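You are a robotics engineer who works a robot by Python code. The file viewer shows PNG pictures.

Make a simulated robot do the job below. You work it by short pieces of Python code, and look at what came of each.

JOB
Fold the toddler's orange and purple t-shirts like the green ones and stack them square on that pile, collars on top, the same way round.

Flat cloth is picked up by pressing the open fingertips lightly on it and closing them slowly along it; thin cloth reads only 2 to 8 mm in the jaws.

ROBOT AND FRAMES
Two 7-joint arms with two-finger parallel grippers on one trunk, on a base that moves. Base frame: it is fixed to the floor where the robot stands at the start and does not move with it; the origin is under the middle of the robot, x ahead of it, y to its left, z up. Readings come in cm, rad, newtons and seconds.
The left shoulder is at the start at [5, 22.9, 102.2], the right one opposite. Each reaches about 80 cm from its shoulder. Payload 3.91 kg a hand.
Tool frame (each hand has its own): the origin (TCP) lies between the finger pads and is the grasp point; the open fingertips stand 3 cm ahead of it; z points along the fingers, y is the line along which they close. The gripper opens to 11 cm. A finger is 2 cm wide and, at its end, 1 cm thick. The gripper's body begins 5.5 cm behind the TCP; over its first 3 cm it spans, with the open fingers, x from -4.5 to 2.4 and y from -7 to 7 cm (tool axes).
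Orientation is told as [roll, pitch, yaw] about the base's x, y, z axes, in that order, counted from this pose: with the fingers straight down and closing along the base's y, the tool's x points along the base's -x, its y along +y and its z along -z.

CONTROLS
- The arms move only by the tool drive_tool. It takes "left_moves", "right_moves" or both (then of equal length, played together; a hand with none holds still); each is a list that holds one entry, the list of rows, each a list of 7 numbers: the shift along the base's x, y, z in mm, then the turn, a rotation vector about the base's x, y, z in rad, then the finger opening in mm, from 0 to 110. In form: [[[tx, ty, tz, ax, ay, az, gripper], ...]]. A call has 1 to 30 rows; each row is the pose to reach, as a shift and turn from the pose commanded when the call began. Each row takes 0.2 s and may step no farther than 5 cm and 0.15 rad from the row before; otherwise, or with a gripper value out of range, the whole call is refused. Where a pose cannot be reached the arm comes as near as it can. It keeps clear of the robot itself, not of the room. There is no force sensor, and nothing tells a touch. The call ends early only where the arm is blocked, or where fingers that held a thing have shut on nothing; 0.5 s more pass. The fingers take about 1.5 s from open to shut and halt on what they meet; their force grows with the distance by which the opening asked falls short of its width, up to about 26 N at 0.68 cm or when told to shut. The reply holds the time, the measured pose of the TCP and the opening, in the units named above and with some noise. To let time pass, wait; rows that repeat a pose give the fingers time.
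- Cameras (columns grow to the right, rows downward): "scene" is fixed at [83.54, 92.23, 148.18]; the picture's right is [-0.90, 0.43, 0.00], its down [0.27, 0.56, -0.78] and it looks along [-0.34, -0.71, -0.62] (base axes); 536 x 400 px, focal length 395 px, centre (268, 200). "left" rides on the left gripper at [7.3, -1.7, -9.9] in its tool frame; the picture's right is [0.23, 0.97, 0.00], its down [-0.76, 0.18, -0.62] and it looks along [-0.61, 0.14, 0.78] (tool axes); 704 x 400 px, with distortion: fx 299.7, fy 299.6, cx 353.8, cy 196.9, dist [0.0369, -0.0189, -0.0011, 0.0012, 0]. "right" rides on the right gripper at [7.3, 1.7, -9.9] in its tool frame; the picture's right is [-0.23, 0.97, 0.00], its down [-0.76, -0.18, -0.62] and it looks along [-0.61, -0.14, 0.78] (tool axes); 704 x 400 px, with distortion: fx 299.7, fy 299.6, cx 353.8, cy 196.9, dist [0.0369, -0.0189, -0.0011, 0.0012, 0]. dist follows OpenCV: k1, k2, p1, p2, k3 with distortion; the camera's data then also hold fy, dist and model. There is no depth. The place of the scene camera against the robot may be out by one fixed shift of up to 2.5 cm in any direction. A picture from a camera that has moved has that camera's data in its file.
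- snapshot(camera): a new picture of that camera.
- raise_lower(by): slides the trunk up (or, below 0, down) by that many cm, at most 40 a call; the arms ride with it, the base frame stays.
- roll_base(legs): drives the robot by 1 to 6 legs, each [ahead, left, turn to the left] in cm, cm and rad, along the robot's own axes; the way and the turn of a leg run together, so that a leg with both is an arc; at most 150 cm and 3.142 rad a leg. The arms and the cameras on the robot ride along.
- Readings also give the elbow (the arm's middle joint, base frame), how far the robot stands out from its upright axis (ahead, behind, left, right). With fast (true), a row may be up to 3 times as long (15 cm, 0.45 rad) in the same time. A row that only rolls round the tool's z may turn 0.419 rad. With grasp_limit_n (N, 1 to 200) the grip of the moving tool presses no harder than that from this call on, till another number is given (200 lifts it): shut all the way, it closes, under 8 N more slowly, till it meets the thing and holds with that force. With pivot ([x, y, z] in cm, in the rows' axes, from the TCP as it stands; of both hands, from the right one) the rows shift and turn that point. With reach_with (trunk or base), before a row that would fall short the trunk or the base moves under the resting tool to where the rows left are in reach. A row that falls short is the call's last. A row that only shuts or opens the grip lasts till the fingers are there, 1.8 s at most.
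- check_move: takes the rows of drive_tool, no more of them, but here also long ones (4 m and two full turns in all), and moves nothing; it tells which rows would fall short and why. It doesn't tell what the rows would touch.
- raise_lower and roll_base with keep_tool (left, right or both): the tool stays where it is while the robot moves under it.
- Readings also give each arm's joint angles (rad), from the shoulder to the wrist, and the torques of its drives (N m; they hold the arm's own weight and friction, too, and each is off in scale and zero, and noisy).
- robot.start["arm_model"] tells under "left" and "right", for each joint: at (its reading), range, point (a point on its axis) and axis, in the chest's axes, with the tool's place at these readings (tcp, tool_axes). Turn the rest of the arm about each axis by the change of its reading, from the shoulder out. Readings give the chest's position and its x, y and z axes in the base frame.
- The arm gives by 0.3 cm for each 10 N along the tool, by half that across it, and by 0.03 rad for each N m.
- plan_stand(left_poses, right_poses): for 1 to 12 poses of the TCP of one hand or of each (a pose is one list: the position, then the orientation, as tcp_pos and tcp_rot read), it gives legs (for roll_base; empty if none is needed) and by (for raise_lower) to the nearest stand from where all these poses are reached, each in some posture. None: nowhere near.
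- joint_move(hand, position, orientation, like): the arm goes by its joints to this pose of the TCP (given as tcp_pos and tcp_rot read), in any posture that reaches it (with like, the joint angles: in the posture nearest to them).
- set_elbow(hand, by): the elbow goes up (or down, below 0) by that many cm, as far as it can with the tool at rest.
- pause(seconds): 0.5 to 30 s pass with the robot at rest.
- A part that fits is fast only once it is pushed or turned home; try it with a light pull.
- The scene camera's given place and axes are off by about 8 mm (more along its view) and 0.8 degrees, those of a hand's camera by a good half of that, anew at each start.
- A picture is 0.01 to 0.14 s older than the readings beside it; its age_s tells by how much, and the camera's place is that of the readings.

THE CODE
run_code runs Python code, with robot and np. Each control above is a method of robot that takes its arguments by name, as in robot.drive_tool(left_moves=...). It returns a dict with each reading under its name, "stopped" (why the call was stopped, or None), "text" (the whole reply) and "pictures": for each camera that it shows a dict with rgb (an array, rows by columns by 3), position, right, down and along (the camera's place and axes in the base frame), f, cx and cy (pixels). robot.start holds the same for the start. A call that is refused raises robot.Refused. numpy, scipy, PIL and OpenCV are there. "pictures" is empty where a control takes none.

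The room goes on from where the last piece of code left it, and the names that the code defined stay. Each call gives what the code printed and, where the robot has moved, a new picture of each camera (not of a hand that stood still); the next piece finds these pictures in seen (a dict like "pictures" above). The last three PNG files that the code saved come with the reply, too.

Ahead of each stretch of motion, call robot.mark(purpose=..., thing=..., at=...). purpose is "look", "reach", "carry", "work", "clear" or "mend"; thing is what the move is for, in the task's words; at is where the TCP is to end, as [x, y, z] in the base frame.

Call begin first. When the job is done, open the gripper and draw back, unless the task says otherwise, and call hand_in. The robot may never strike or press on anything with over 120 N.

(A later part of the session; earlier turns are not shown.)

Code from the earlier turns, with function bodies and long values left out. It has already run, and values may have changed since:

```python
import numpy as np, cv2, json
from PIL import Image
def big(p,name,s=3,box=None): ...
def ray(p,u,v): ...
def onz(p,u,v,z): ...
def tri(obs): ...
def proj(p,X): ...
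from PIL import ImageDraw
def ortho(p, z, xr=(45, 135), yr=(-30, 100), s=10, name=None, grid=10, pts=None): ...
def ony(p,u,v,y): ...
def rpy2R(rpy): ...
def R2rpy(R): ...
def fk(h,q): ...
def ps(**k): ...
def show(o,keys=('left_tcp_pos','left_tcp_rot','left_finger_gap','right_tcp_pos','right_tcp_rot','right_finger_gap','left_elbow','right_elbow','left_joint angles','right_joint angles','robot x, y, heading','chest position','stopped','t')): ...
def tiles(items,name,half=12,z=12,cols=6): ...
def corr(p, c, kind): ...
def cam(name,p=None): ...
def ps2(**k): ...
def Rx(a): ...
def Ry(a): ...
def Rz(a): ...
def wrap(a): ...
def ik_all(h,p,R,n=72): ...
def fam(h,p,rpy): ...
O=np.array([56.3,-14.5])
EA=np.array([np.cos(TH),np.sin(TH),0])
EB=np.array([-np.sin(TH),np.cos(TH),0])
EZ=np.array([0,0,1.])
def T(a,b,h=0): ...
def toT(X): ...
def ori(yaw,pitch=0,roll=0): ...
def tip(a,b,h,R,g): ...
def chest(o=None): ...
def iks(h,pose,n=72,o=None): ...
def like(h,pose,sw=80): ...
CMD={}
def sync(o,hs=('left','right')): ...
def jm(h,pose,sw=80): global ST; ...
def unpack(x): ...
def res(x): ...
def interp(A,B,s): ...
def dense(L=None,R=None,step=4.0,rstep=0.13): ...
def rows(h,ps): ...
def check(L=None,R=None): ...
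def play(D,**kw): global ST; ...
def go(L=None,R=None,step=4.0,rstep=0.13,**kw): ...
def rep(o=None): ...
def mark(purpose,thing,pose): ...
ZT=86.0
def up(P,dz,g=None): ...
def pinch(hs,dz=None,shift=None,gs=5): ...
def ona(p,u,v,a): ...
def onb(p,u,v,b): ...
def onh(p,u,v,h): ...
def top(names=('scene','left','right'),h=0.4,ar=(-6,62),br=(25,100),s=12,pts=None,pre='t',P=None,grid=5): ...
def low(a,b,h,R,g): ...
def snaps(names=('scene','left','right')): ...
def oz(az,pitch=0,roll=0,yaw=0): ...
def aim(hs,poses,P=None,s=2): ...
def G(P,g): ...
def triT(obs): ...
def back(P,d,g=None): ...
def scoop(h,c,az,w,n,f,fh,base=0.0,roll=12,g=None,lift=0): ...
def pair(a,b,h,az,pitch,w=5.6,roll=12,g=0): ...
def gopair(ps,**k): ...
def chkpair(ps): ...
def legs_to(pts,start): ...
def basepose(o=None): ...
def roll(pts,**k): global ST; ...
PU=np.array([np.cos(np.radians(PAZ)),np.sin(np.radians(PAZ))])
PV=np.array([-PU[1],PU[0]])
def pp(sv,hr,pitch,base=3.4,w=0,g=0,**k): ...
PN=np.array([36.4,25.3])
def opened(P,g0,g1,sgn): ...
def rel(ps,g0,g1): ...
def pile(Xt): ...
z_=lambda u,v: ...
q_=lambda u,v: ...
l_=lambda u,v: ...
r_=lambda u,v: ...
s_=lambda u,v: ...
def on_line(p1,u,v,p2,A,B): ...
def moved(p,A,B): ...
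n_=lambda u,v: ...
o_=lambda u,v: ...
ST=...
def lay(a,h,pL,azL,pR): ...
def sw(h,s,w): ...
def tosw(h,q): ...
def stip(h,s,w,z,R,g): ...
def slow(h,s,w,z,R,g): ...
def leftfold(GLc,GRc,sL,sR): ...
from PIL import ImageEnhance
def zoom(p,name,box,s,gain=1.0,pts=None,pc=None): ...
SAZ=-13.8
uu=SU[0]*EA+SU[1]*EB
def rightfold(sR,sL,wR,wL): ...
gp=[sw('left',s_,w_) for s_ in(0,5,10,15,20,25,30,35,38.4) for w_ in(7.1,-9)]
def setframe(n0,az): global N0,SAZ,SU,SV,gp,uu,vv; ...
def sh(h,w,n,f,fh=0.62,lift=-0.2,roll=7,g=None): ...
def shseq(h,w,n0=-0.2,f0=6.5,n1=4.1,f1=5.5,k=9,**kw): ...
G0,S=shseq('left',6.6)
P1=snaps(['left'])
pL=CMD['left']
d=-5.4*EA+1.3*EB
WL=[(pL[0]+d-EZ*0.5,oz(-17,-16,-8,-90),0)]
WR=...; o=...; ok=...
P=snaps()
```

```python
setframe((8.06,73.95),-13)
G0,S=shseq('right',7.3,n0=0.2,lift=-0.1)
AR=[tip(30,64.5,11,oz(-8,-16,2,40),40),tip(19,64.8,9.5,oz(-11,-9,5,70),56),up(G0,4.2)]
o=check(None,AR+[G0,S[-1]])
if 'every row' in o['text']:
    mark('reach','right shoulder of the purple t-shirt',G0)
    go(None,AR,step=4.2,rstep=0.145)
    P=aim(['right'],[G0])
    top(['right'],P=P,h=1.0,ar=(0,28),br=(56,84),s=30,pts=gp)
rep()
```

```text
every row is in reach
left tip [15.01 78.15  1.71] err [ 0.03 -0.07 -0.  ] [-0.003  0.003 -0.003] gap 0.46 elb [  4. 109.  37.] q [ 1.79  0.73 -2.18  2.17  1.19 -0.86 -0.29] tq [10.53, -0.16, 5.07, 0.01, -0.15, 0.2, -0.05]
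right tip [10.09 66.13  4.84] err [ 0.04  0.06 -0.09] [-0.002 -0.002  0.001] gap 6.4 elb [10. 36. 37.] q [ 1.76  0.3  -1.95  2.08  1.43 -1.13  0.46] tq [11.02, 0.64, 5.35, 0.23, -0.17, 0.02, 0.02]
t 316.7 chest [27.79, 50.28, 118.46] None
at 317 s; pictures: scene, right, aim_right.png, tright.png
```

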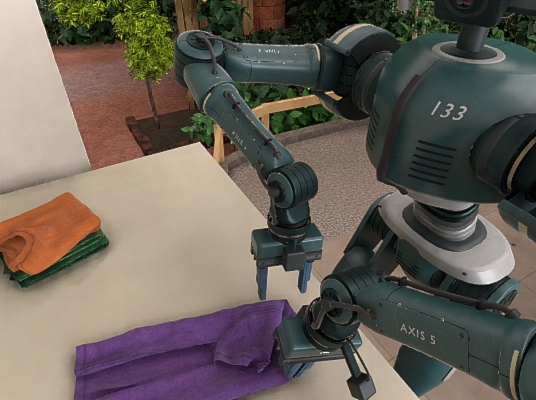

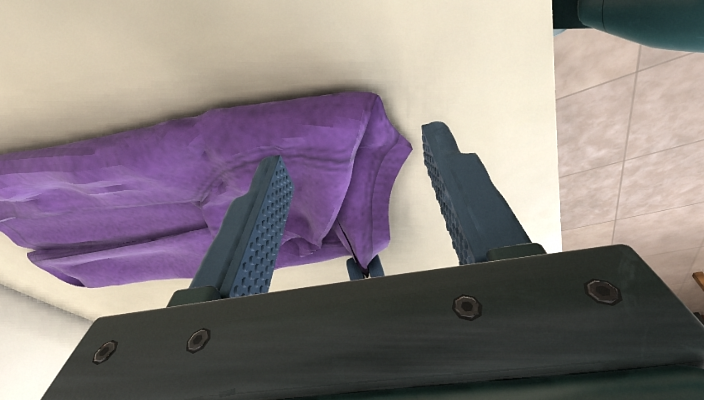

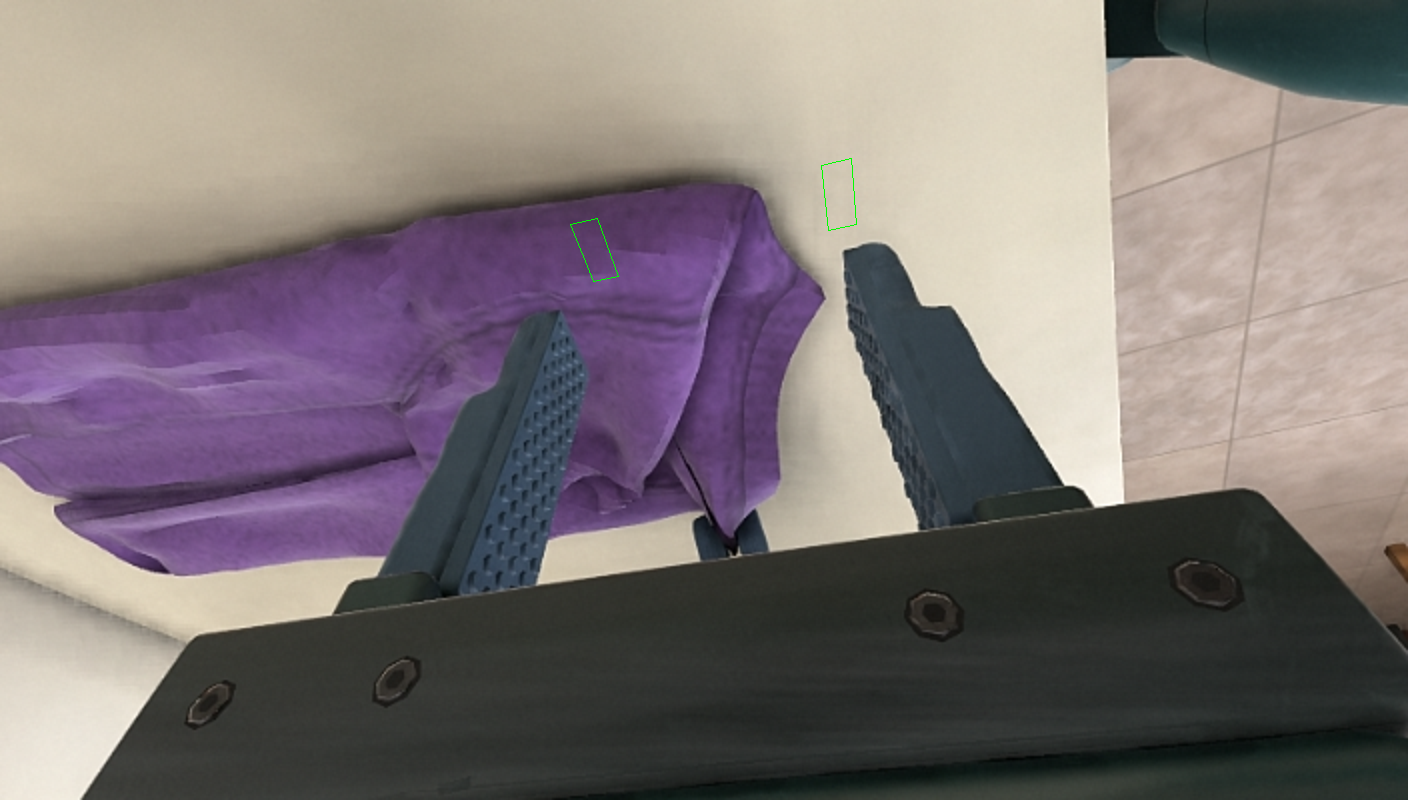

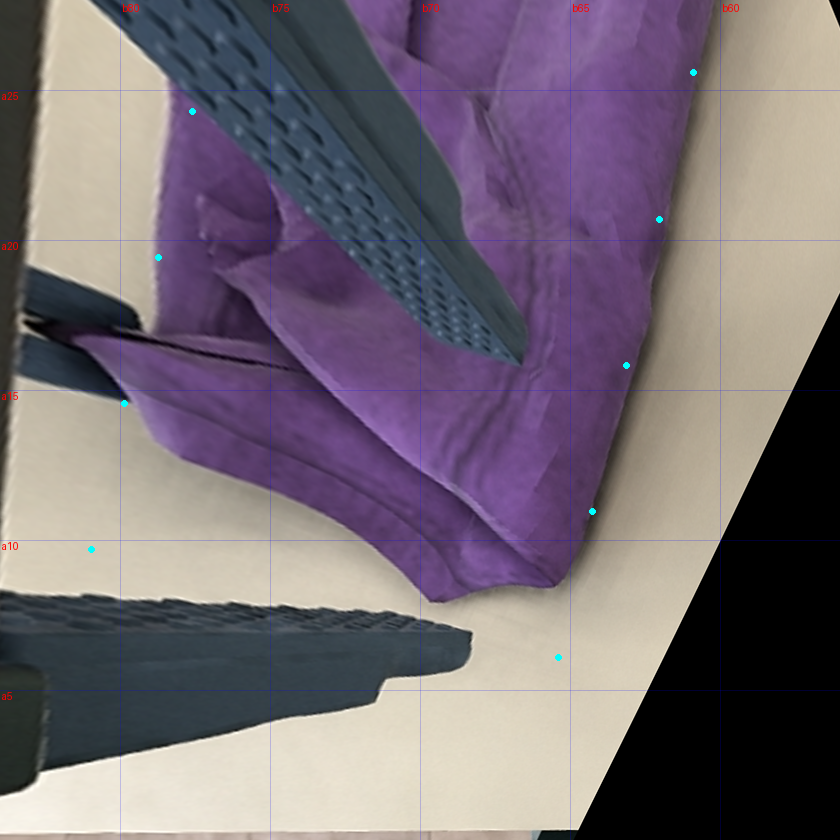

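```python
G0,S=shseq('right',7.2,n0=0.8,f0=6.6,n1=4.2,f1=5.6,k=8,lift=-0.1)
go(None,[up(G0,0.9),G0],step=3.4)
rep()
play({'right':S});rep()
if ST['right_finger_gap']>0.3:
    L1=stip('left',5.9,5.65,3.6,oz(-14,-16,-8,-90),0);R1=stip('right',5.4,-7.2,3.8,oz(-13,-16,8,90),0)
    mark('work','purple t-shirt, half fold',R1)
    go([L1],[R1],step=1.6)
P=snaps();rep();big(P['left'],'l.png',2);big(P['right'],'r.png',2)
top(['scene'],P=P,h=1.0,ar=(3,52),br=(50,87),s=18,pts=gp)
```

```text
left tip [15.01 78.15  1.73] err [ 0.03 -0.07  0.02] [-0.001  0.002 -0.003] gap 0.46 elb [  4. 109.  37.] q [ 1.79  0.73 -2.18  2.17  1.19 -0.86 -0.29] tq [10.0, -0.63, 4.89, -0.2, -0.23, 0.22, -0.01]
right tip [10.44 66.14  0.71] err [ 0.06  0.04 -0.02] [-0.     0.006  0.002] gap 5.81 elb [11. 37. 35.] q [ 1.68  0.28 -2.03  2.02  1.33 -1.07  0.48] tq [10.35, -0.36, 3.9, -0.04, 0.02, 0.11, -0.05]
t 317.7 chest [27.77, 50.27, 118.49] None
left tip [15.01 78.15  1.72] err [ 0.03 -0.07  0.01] [-0.003  0.003 -0.003] gap 0.46 elb [  4. 109.  37.] q [ 1.79  0.73 -2.18  2.17  1.19 -0.86 -0.29] tq [10.67, -0.22, 5.05, -0.1, -0.17, 0.19, -0.04]
right tip [11.59 65.86  0.79] err [ 0.02  0.05 -0.  ] [-0.004 -0.002 -0.004] gap 0.62 elb [11. 39. 36.] q [ 1.7   0.2  -2.07  2.09  1.09 -1.18  0.72] tq [9.92, 0.23, 4.56, 0.67, 0.07, -0.04, -0.06]
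t 325.2 chest [27.78, 50.28, 118.48] None
left tip [15.12 78.13  3.63] err [0.04 0.01 0.03] [-0.002  0.002 -0.001] gap 0.46 elb [  4. 109.  38.] q [ 1.83  0.74 -2.15  2.19  1.23 -0.91 -0.24] tq [10.08, -0.85, 5.22, -0.58, -0.22, 0.25, -0.04]
right tip [12.11 65.79  3.76] err [ 0.05  0.06 -0.05] [ 0.003 -0.     0.001] gap 0.49 elb [11. 37. 37.] q [ 1.76  0.26 -2.01  2.12  1.18 -1.17  0.64] tq [10.48, -0.26, 4.67, -0.19, -0.38, -0.14, -0.02]
t 326.2 chest [27.79, 50.28, 118.48] None
at 326 s; pictures: scene, right, left, l.png, r.png, tscene.png
```

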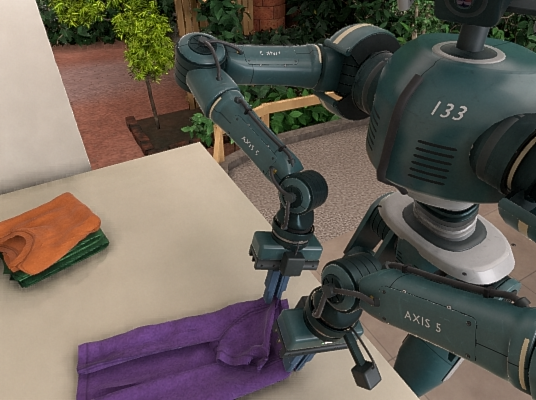

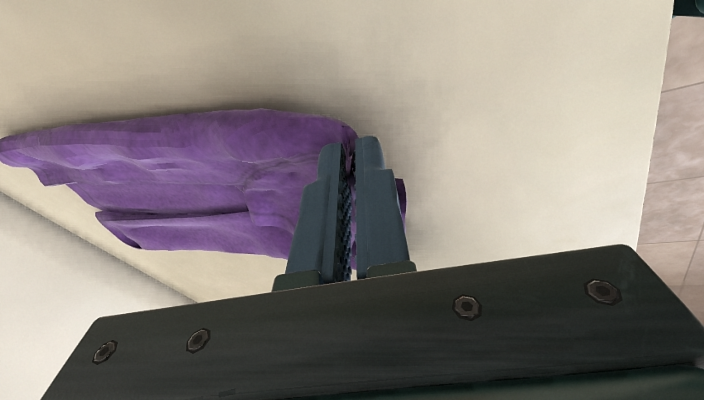

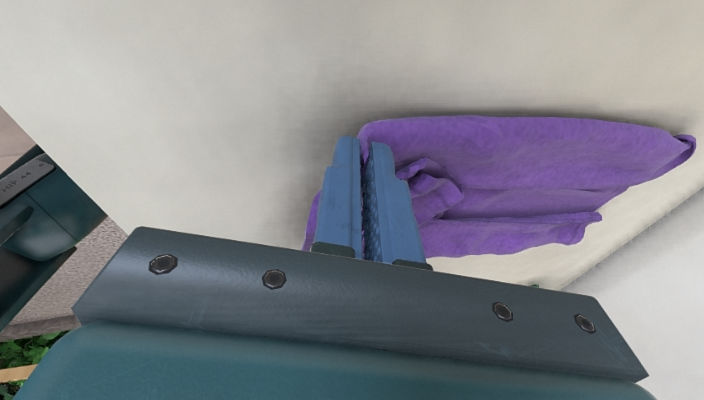

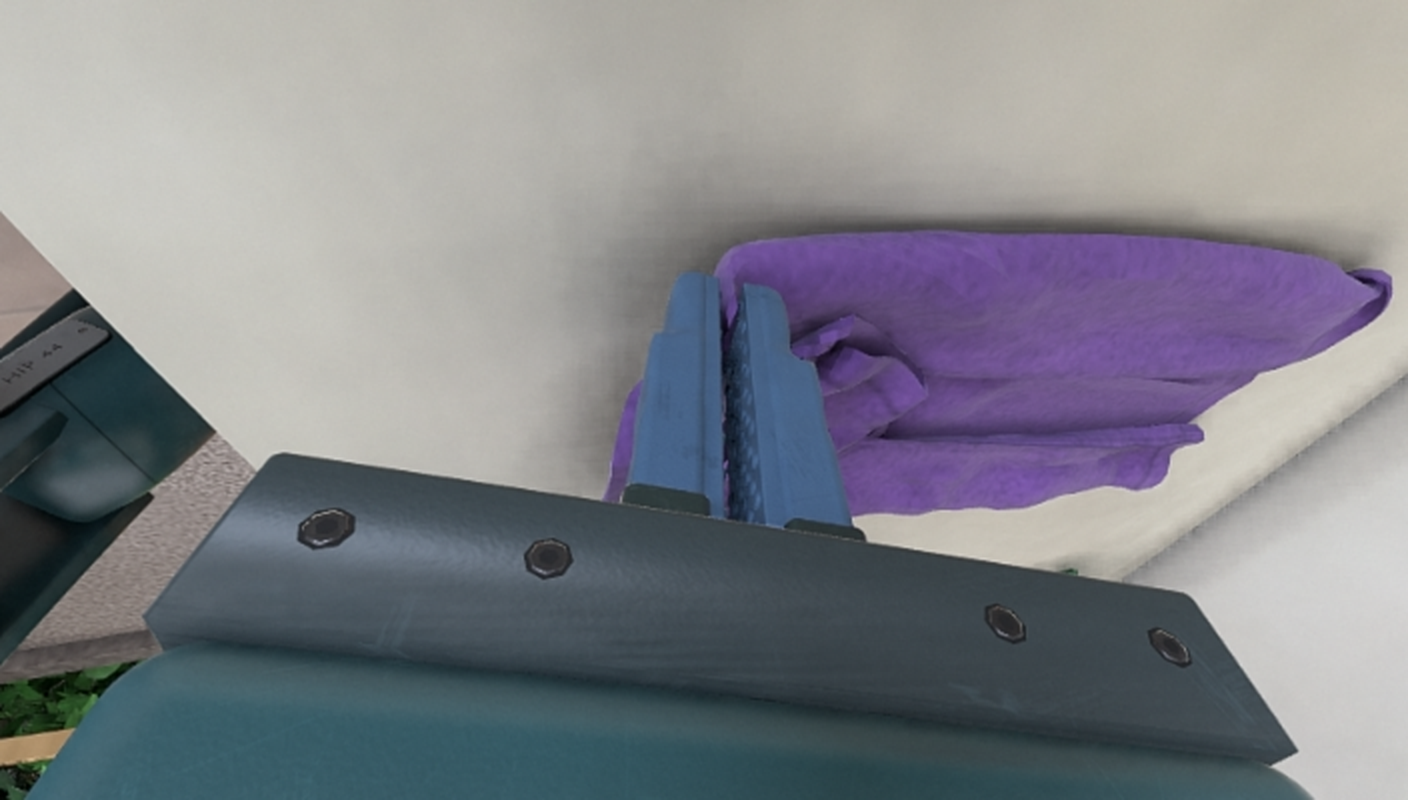

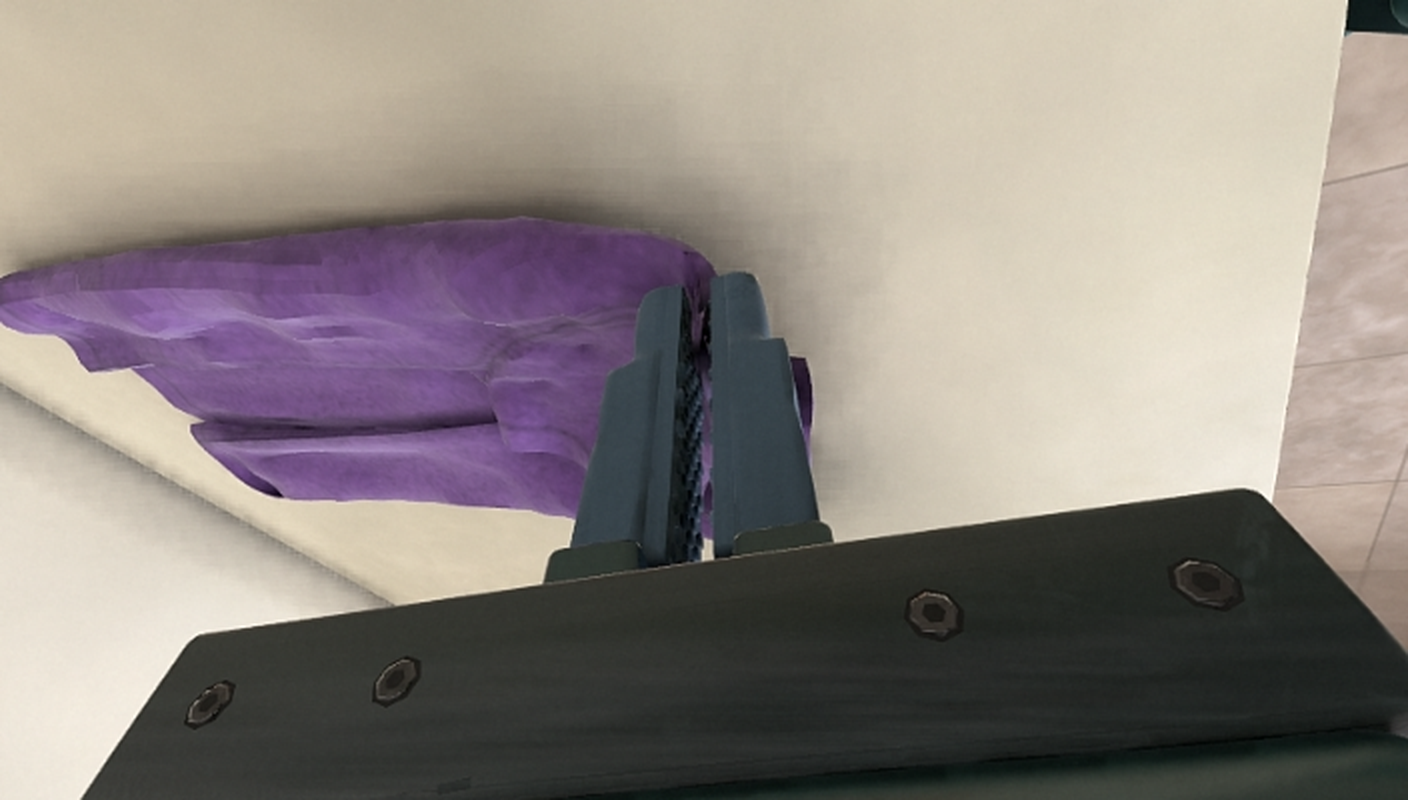

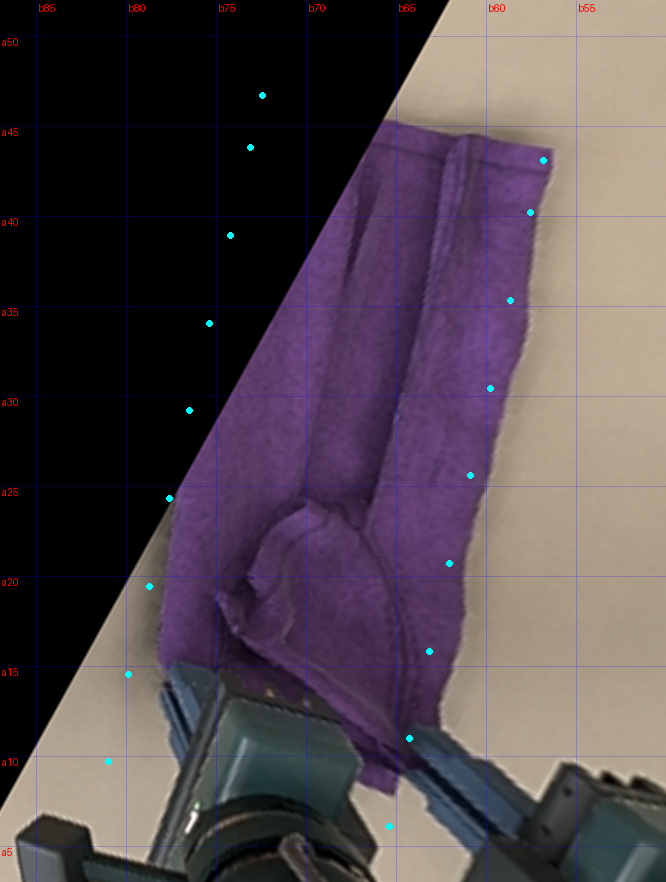

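```python
def hf(s,z,pit,wl=5.9,wr=-7.45,g=0,ds=0.0):
    return stip('left',s+ds,wl,z,oz(SAZ,pit,-9,-90),g),stip('right',s,wr,z+0.25,oz(SAZ,pit,9,90),g)
HP=[hf(12.2,8.4,-13,ds=0.3),hf(20.3,13.2,-10),hf(27.3,9.2,-14,ds=-0.1),hf(33.4,3.3,-20,ds=-0.2)]
WL=[p[0] for p in HP];WR=[p[1] for p in HP]
o=check(WL,WR)
if 'every row' in o['text']:
    mark('work','purple t-shirt, half fold',WR[-1])
    go(WL,WR,step=2.3)
P=snaps();rep();big(P['left'],'l.png',2);big(P['right'],'r.png',2)
top(['scene'],P=P,h=1.5,ar=(15,52),br=(48,87),s=20,pts=gp)
```

```text
every row is in reach
left tip [41.76 72.26  3.3 ] err [0.03 0.04 0.01] [-0.003  0.002 -0.002] gap 0.46 elb [11. 94. 31.] q [ 1.55  0.19 -1.9   0.88  1.76 -0.92 -1.1 ] tq [16.48, 0.09, 4.67, -2.0, -0.02, 0.41, -0.08]
right tip [39.38 59.24  3.51] err [ 0.09  0.07 -0.04] [ 0.    -0.003 -0.001] gap 0.49 elb [11. 38. 33.] q [ 1.61  0.26 -1.96  1.14  1.48 -0.96 -0.33] tq [16.17, -0.4, 4.84, -0.92, -0.42, 0.11, 0.0]
t 330.2 chest [27.75, 50.28, 118.46] None
at 330 s; pictures: scene, right, left, l.png, r.png, tscene.png
```

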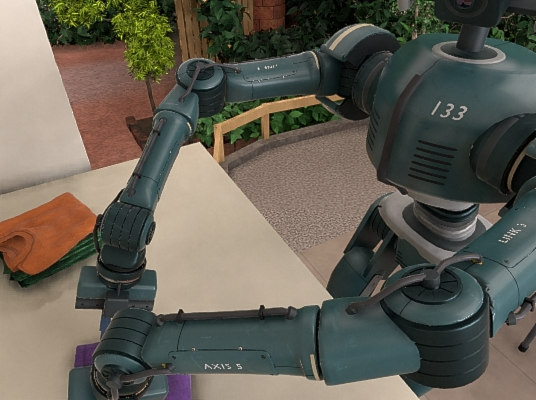

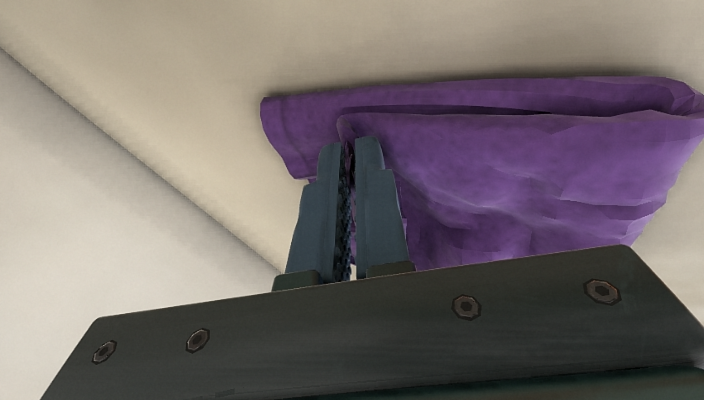

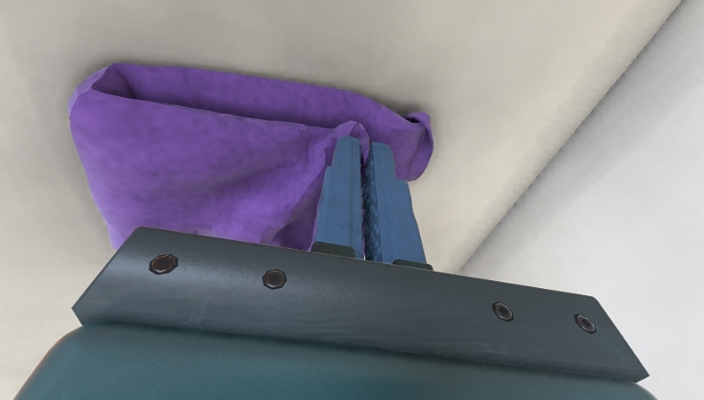

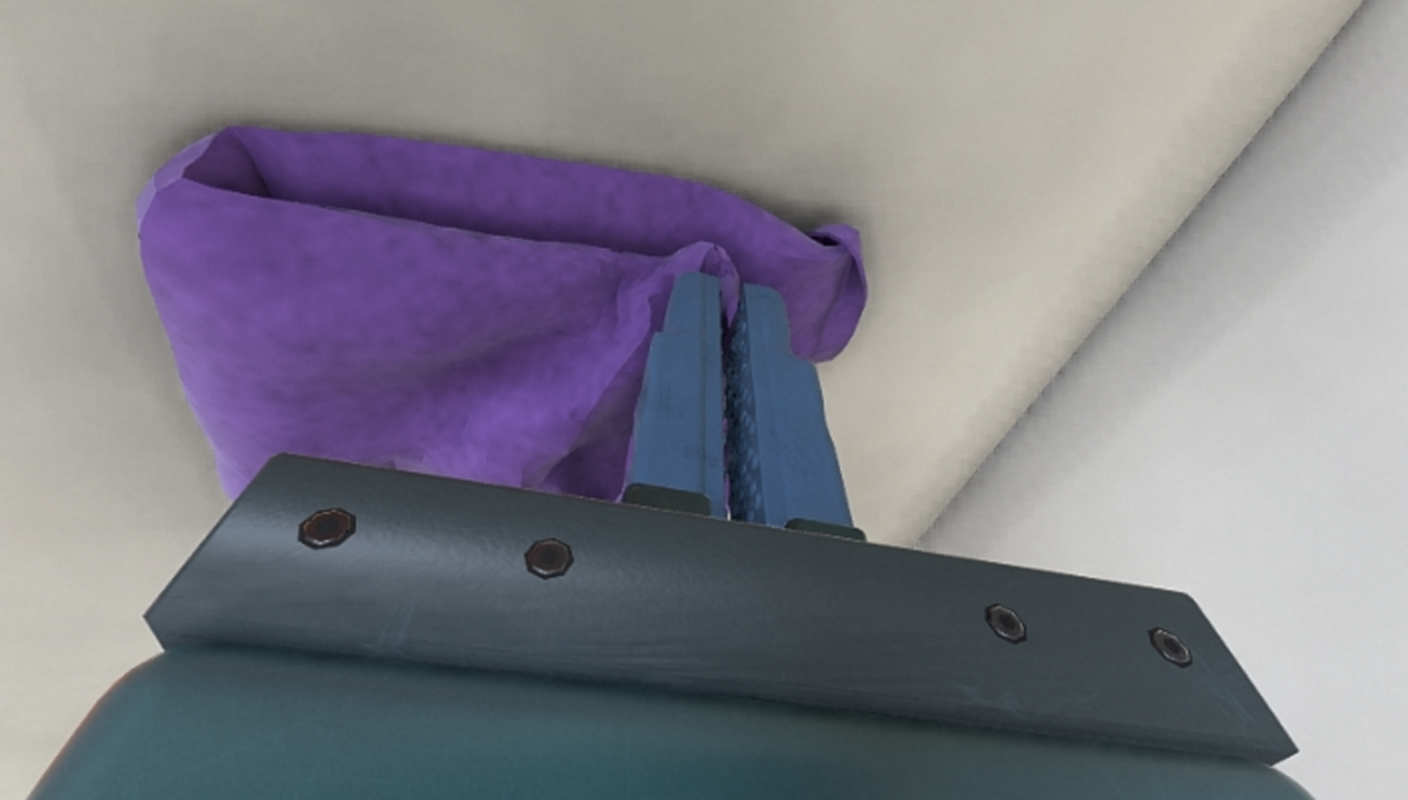

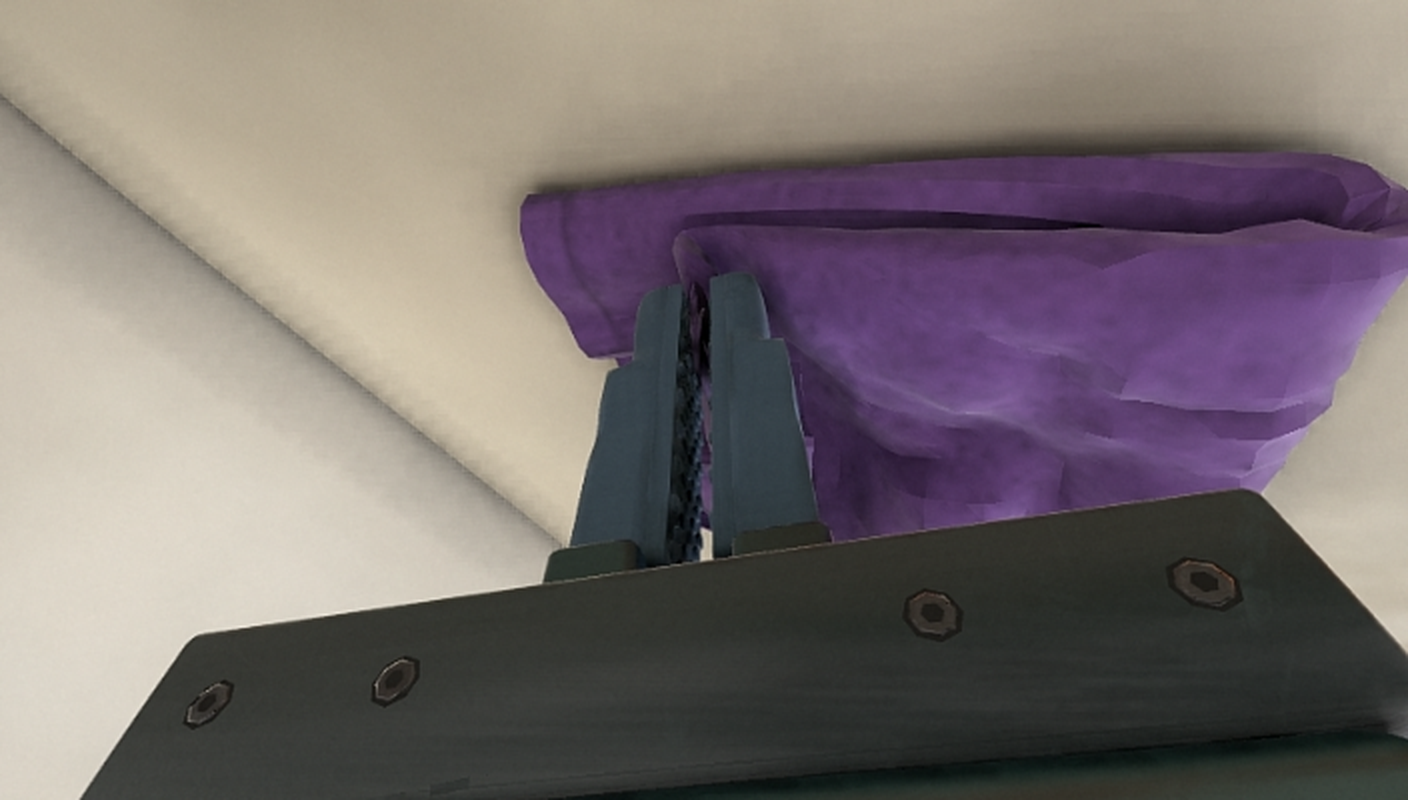

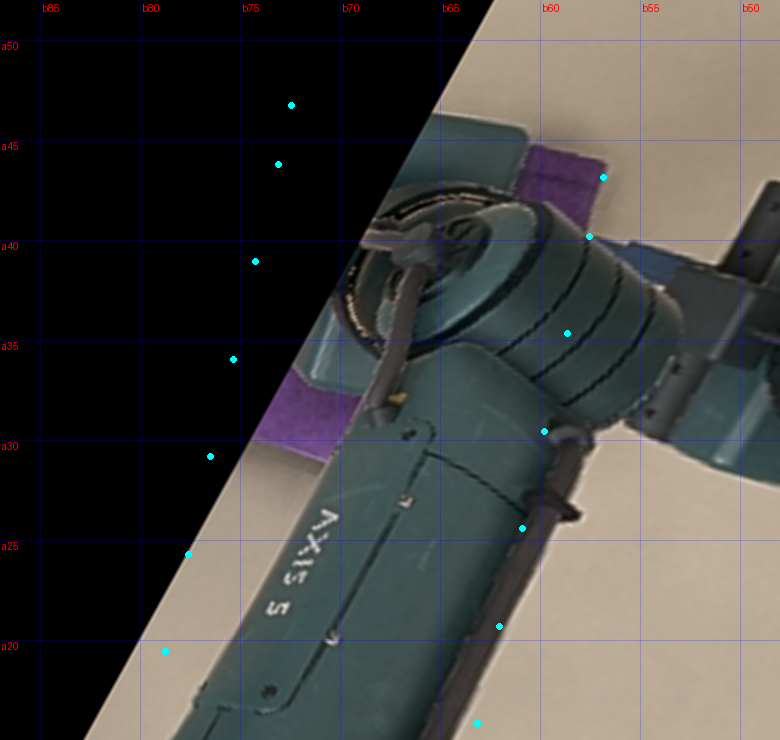

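```python
pl=cam('left',P['left']);pr=cam('right',P['right'])
for nm,uv,hs in(('foldL',(70,105),(1.5,2.2)),('foldLbot',(113,63),(0.4,0.8)),('foldL in',(110,240),(1.5,2.2)),('hemL',(432,140),(0.6,1.2)),('edgeLbot',(300,84),(0.4,0.8)),('edgeLtop',(250,119),(2,2.8))):
    print(nm,[tosw('left',onh(pl,*uv,hh)).round(1) for hh in hs])
for nm,uv,hs in(('foldR',(703,97),(1.2,1.8)),('foldR in',(667,200),(1.5,2.2)),('foldR in2',(635,243),(1.5,2.2)),('hemR',(261,102),(0.6,1.2)),('edgeRbot',(500,79),(0.4,0.8)),('edgeRtop',(500,114),(2,2.8))):
    print(nm,[tosw('right',onh(pr,*uv,hh)).round(1) for hh in hs])
```

```text
foldL [array([21.6,  6.7]), array([21.9,  7.2])]
foldLbot [array([23. ,  7.8]), array([23.1,  8.1])]
foldL in [array([20.5, -2.5]), array([20.9, -1.4])]
hemL [array([39.4,  4.9]), array([38.9,  5.4])]
edgeLbot [array([30.2,  7.8]), array([30.1,  8.1])]
edgeLtop [array([27.8,  6.9]), array([27.8,  7.5])]
foldR [array([21. , -7.9]), array([21.3, -8.4])]
foldR in [array([20.4, -2.9]), array([20.7, -3.7])]
foldR in2 [array([20.4,  0.6]), array([20.8, -0.4])]
hemR [array([39.6, -9.2]), array([38.9, -9.5])]
edgeRbot [array([27.3, -8.9]), array([27.2, -9.2])]
edgeRtop [array([27.2, -8.4]), array([27.2, -9. ])]
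at 330 s; pictures: none, as the robot has not moved
```

```python
A0=[CMD['left'],CMD['right']]
Q=rel(A0,4,22)
def mv(Q,ds,dz,g=None): return [(q[0]+uu*ds+EZ*dz,q[1],q[2] if g is None else g) for q in Q]
seq=[Q,Q,mv(Q,2.2,-0.25),mv(Q,4.8,-0.4),mv(Q,5.4,3.8)]
o=check([p[0] for p in seq],[p[1] for p in seq])
if 'every row' not in o['text']:
    def rp(q,pit,sg):
        R=oz(SAZ,pit,-9*sg,-90*sg);return (q[0]+3*q[1][:,2]-3*R[:,2],R,q[2])
    seq=[Q,Q]+[[rp(m[0],pit,1),rp(m[1],pit,-1)] for m,pit in((mv(Q,2.2,-0.15),-26),(mv(Q,4.8,-0.2),-32),(mv(Q,5.2,3.8),-32))]
    o=check([p[0] for p in seq],[p[1] for p in seq])
END=list(hf(27,12,-12,wl=7.5,wr=-9,g=40))
if 'every row' in o['text']:
    mark('clear','shoulders of the purple t-shirt',END[1])
    gopair(seq+[END],step=[2,2,2.3,2.7,4,4])
P=snaps();rep();big(P['left'],'l.png',2)
top(['left','right'],P=P,h=2.2,ar=(22,52),br=(52,82),s=28,pts=gp)
```

```text
left hand would fall short: row 4, 5 (row 4: the arm is stretched; short by 1.3 cm and 0.0 rad; no clear posture reaches the last pose from here; it does with the base 10.0 cm ahead and 0.0 to the left; it does with the tool turned by [-0.087, -0.506, 0.087] rad about the base axes; with reach_with the robot looks for a place from which the rows are in reach)
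every row is in reach
left tip [36.06 75.16 11.99] err [-0.   -0.03 -0.01] [ 0.    -0.004  0.001] gap 4.05 elb [10. 99. 38.] q [ 1.78  0.36 -1.92  1.18  1.88 -1.13 -1.02] tq [15.46, 0.3, 5.56, -2.31, 0.0, 0.19, -0.1]
right tip [32.72 59.12 12.15] err [ 0.02  0.01 -0.1 ] [ 0.004 -0.002  0.001] gap 4.0 elb [ 9. 33. 39.] q [ 1.81  0.39 -1.9   1.42  1.67 -1.16 -0.31] tq [14.23, -0.11, 5.98, -1.38, -0.2, 0.22, -0.02]
t 332.7 chest [27.8, 50.27, 118.46] None
at 333 s; pictures: scene, right, left, l.png, tleft.png, tright.png
```

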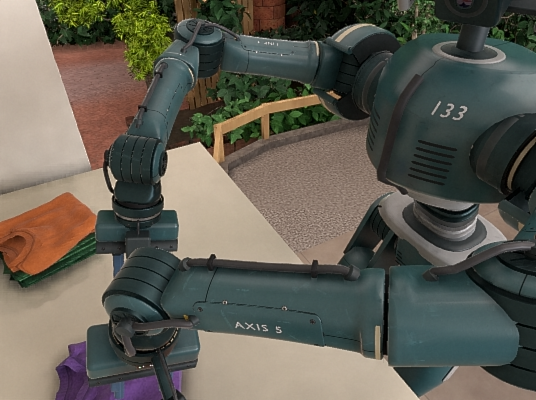

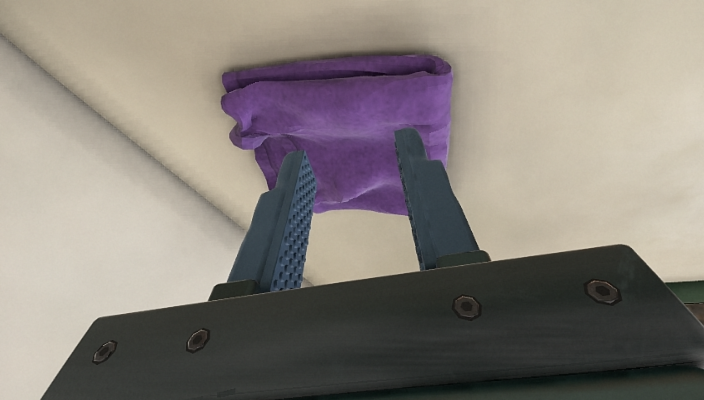

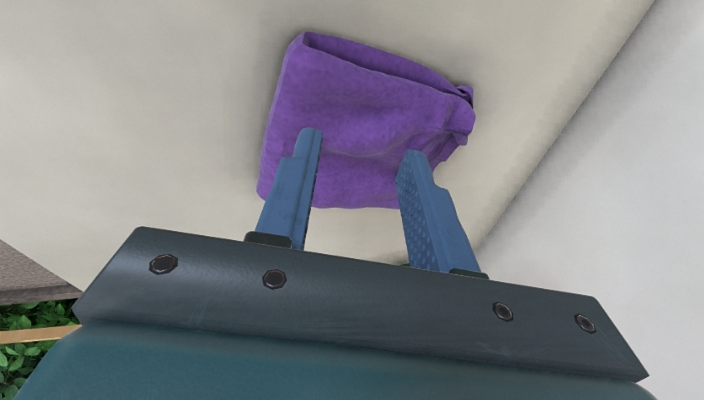

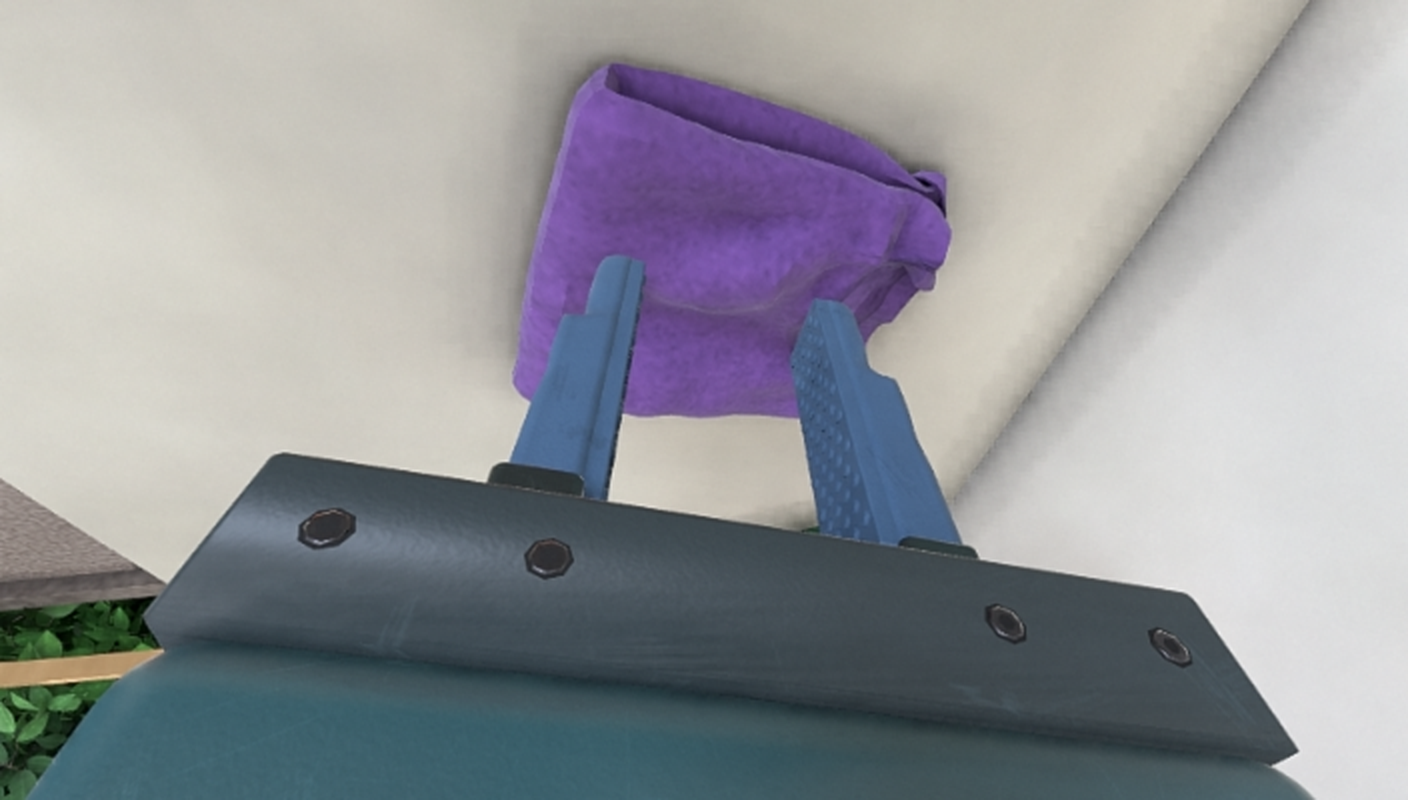

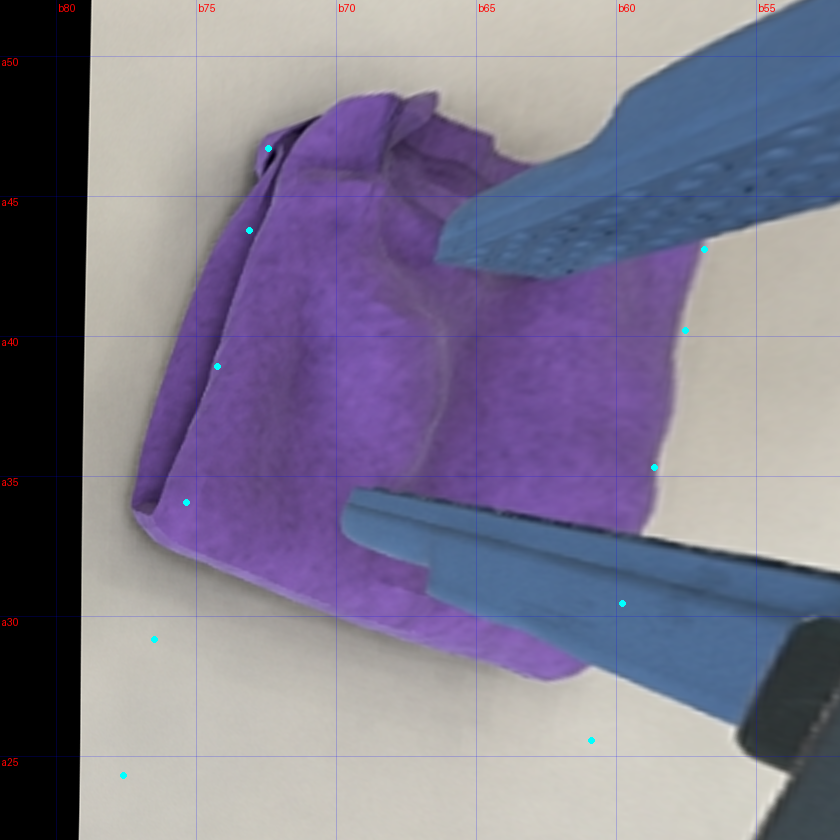

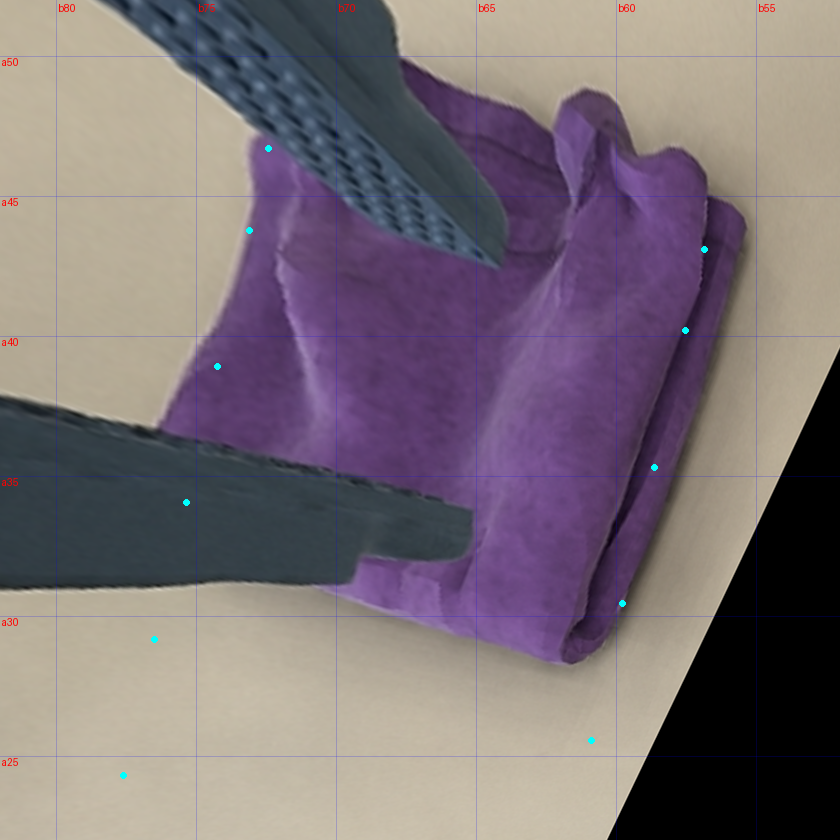

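```python
BC=np.array([30.3,69.1]);BAZ=-16
END=[scoop('left',BC,BAZ,7.0,-5.5,-0.5,0.6,lift=10.5),scoop('right',BC,BAZ,7.5,-5.5,-0.5,0.6,lift=10.5)]
o=check([END[0]],[END[1]])
if 'every row' in o['text']:
    mark('reach','crease of the folded purple t-shirt',END[1])
    gopair([END],step=3.5)
P=snaps();rep()
top(['left','right','scene'],P=P,h=2.2,ar=(22,52),br=(52,82),s=28,pts=gp)
```

```text
every row is in reach
left tip [29.32 76.63 11.09] err [-0.03 -0.02 -0.05] [-0.001 -0.001 -0.001] gap 5.05 elb [  8. 103.  38.] q [ 1.78  0.52 -1.9   1.44  1.91 -1.18 -1.  ] tq [14.72, -0.4, 6.05, -1.84, 0.15, 0.08, -0.12]
right tip [25.75 62.75 11.34] err [ 0.06  0.04 -0.06] [-0.001  0.004 -0.002] gap 4.97 elb [ 9. 33. 39.] q [ 1.82  0.41 -1.89  1.64  1.7  -1.13 -0.09] tq [14.01, -0.22, 6.17, -1.27, -0.03, 0.14, -0.07]
t 333.9 chest [27.8, 50.26, 118.41] None
at 334 s; pictures: scene, right, left, tleft.png, tright.png, tscene.png
```

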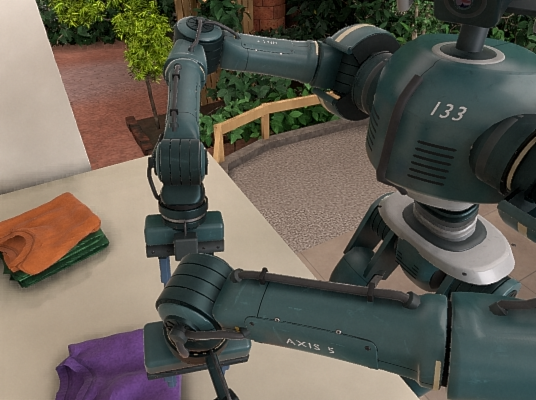

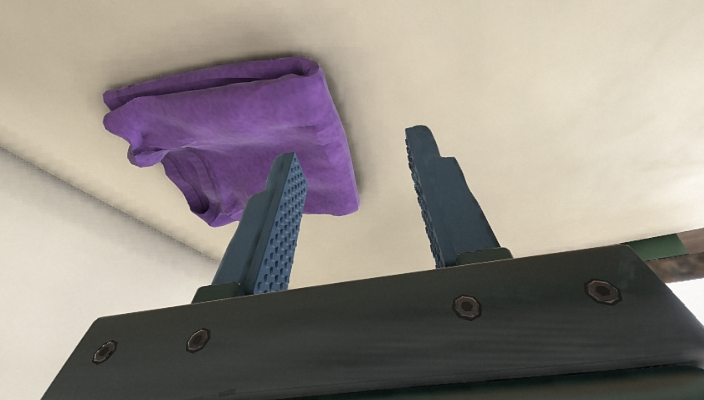

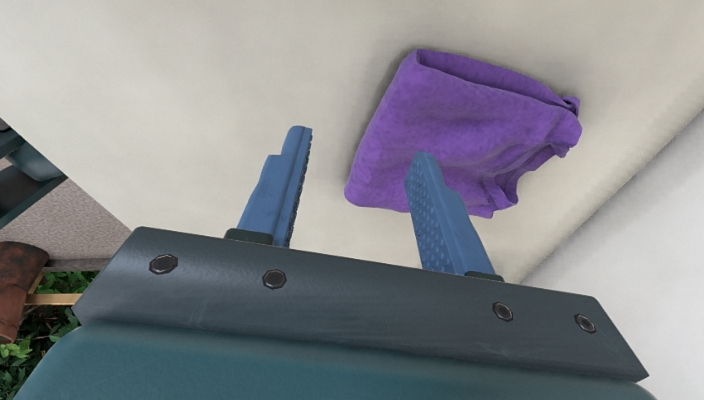

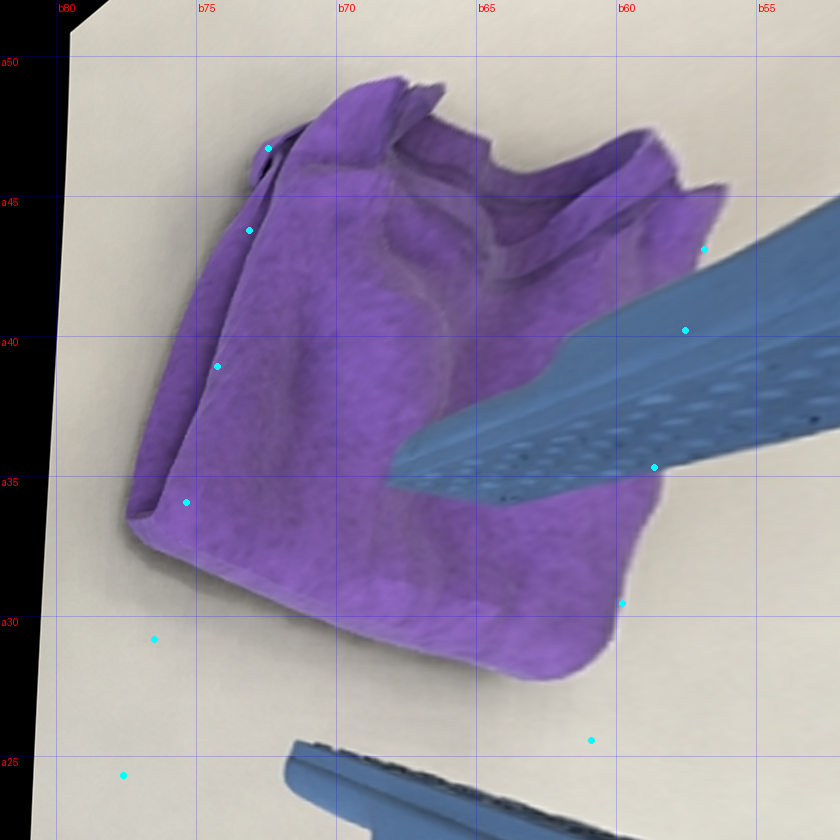

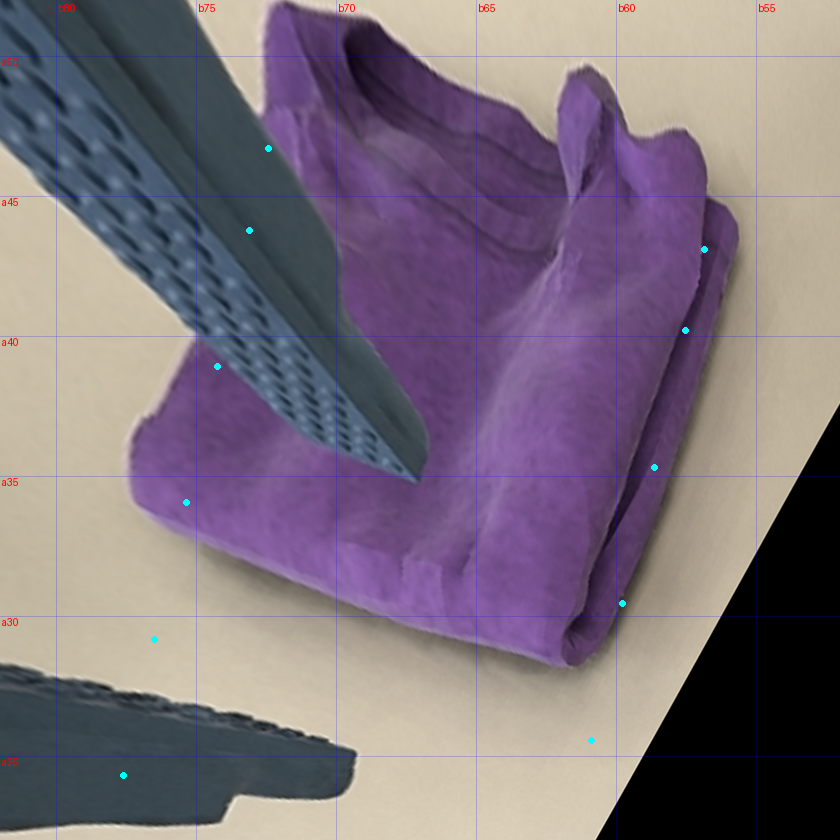

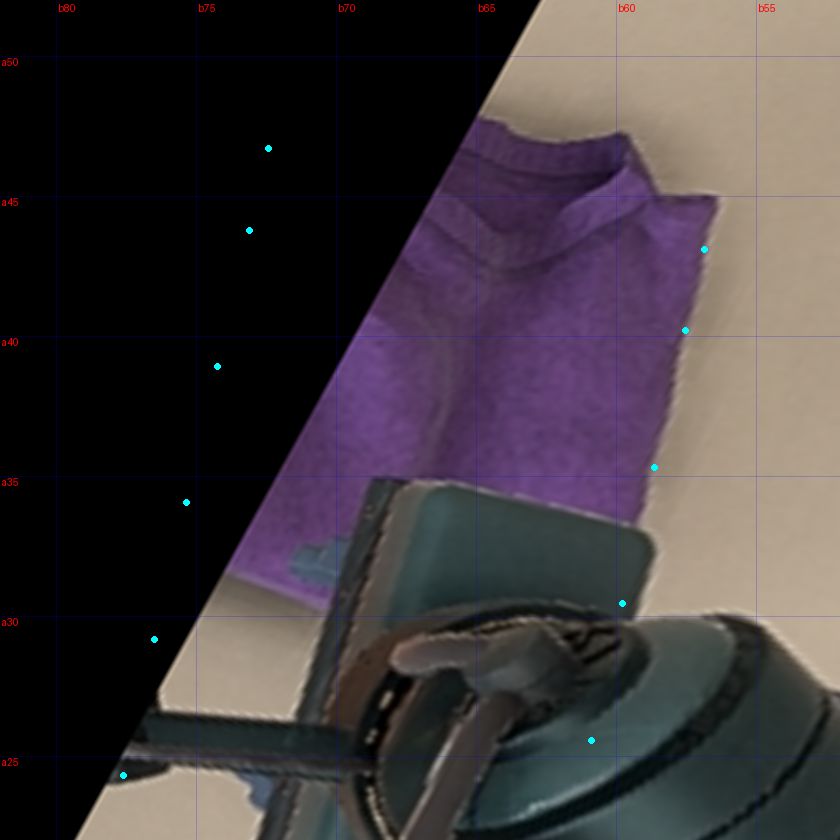

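```python
ps=cam('scene',P['scene'])
def pileview(p,h,name,s=26,sr=(-5,26),wr=(-14,14),gain=1.3):
    S_,W_=np.meshgrid(np.arange(sr[1],sr[0],-1/s),np.arange(wr[1],wr[0],-1/s),indexing='ij')
    A=PN[0]+PU[0]*S_+PV[0]*W_;B=PN[1]+PU[1]*S_+PV[1]*W_
    Xw=np.array([O[0],O[1],ZT+h])+A[...,None]*EA+B[...,None]*EB;u,v=proj(p,Xw)
    I=Image.fromarray(cv2.remap(np.ascontiguousarray(p['rgb']),u.astype(np.float32),v.astype(np.float32),cv2.INTER_CUBIC))
    I=ImageEnhance.Brightness(I).enhance(gain);d=ImageDraw.Draw(I,'RGBA')
    f=lambda s_,w_:((wr[1]-w_)*s,(sr[1]-s_)*s)
    for k in range(-4,26,2): d.line([f(k,wr[0]),f(k,wr[1])],fill=(0,0,255,35));d.text((2,f(k,0)[1]),'s%d'%k,fill=(255,0,0))
    for k in range(-12,14,2): d.line([f(sr[0],k),f(sr[1],k)],fill=(0,0,255,35));d.text((f(0,k)[0]+2,2),'w%d'%k,fill=(255,0,0))
    d.line([f(0,-8.25),f(0,8.25),f(19.3,8.25),f(19.3,-8.25),f(0,-8.25)],fill=(0,255,255,255))
    I.save(name)
pileview(ps,5.5,'p55.png');pileview(ps,3.3,'p33.png')
zoom(P['scene'],'s.png',(0,180,130,300),8,1.3)
```

```text
at 334 s; pictures: p55.png, p33.png, s.png
```

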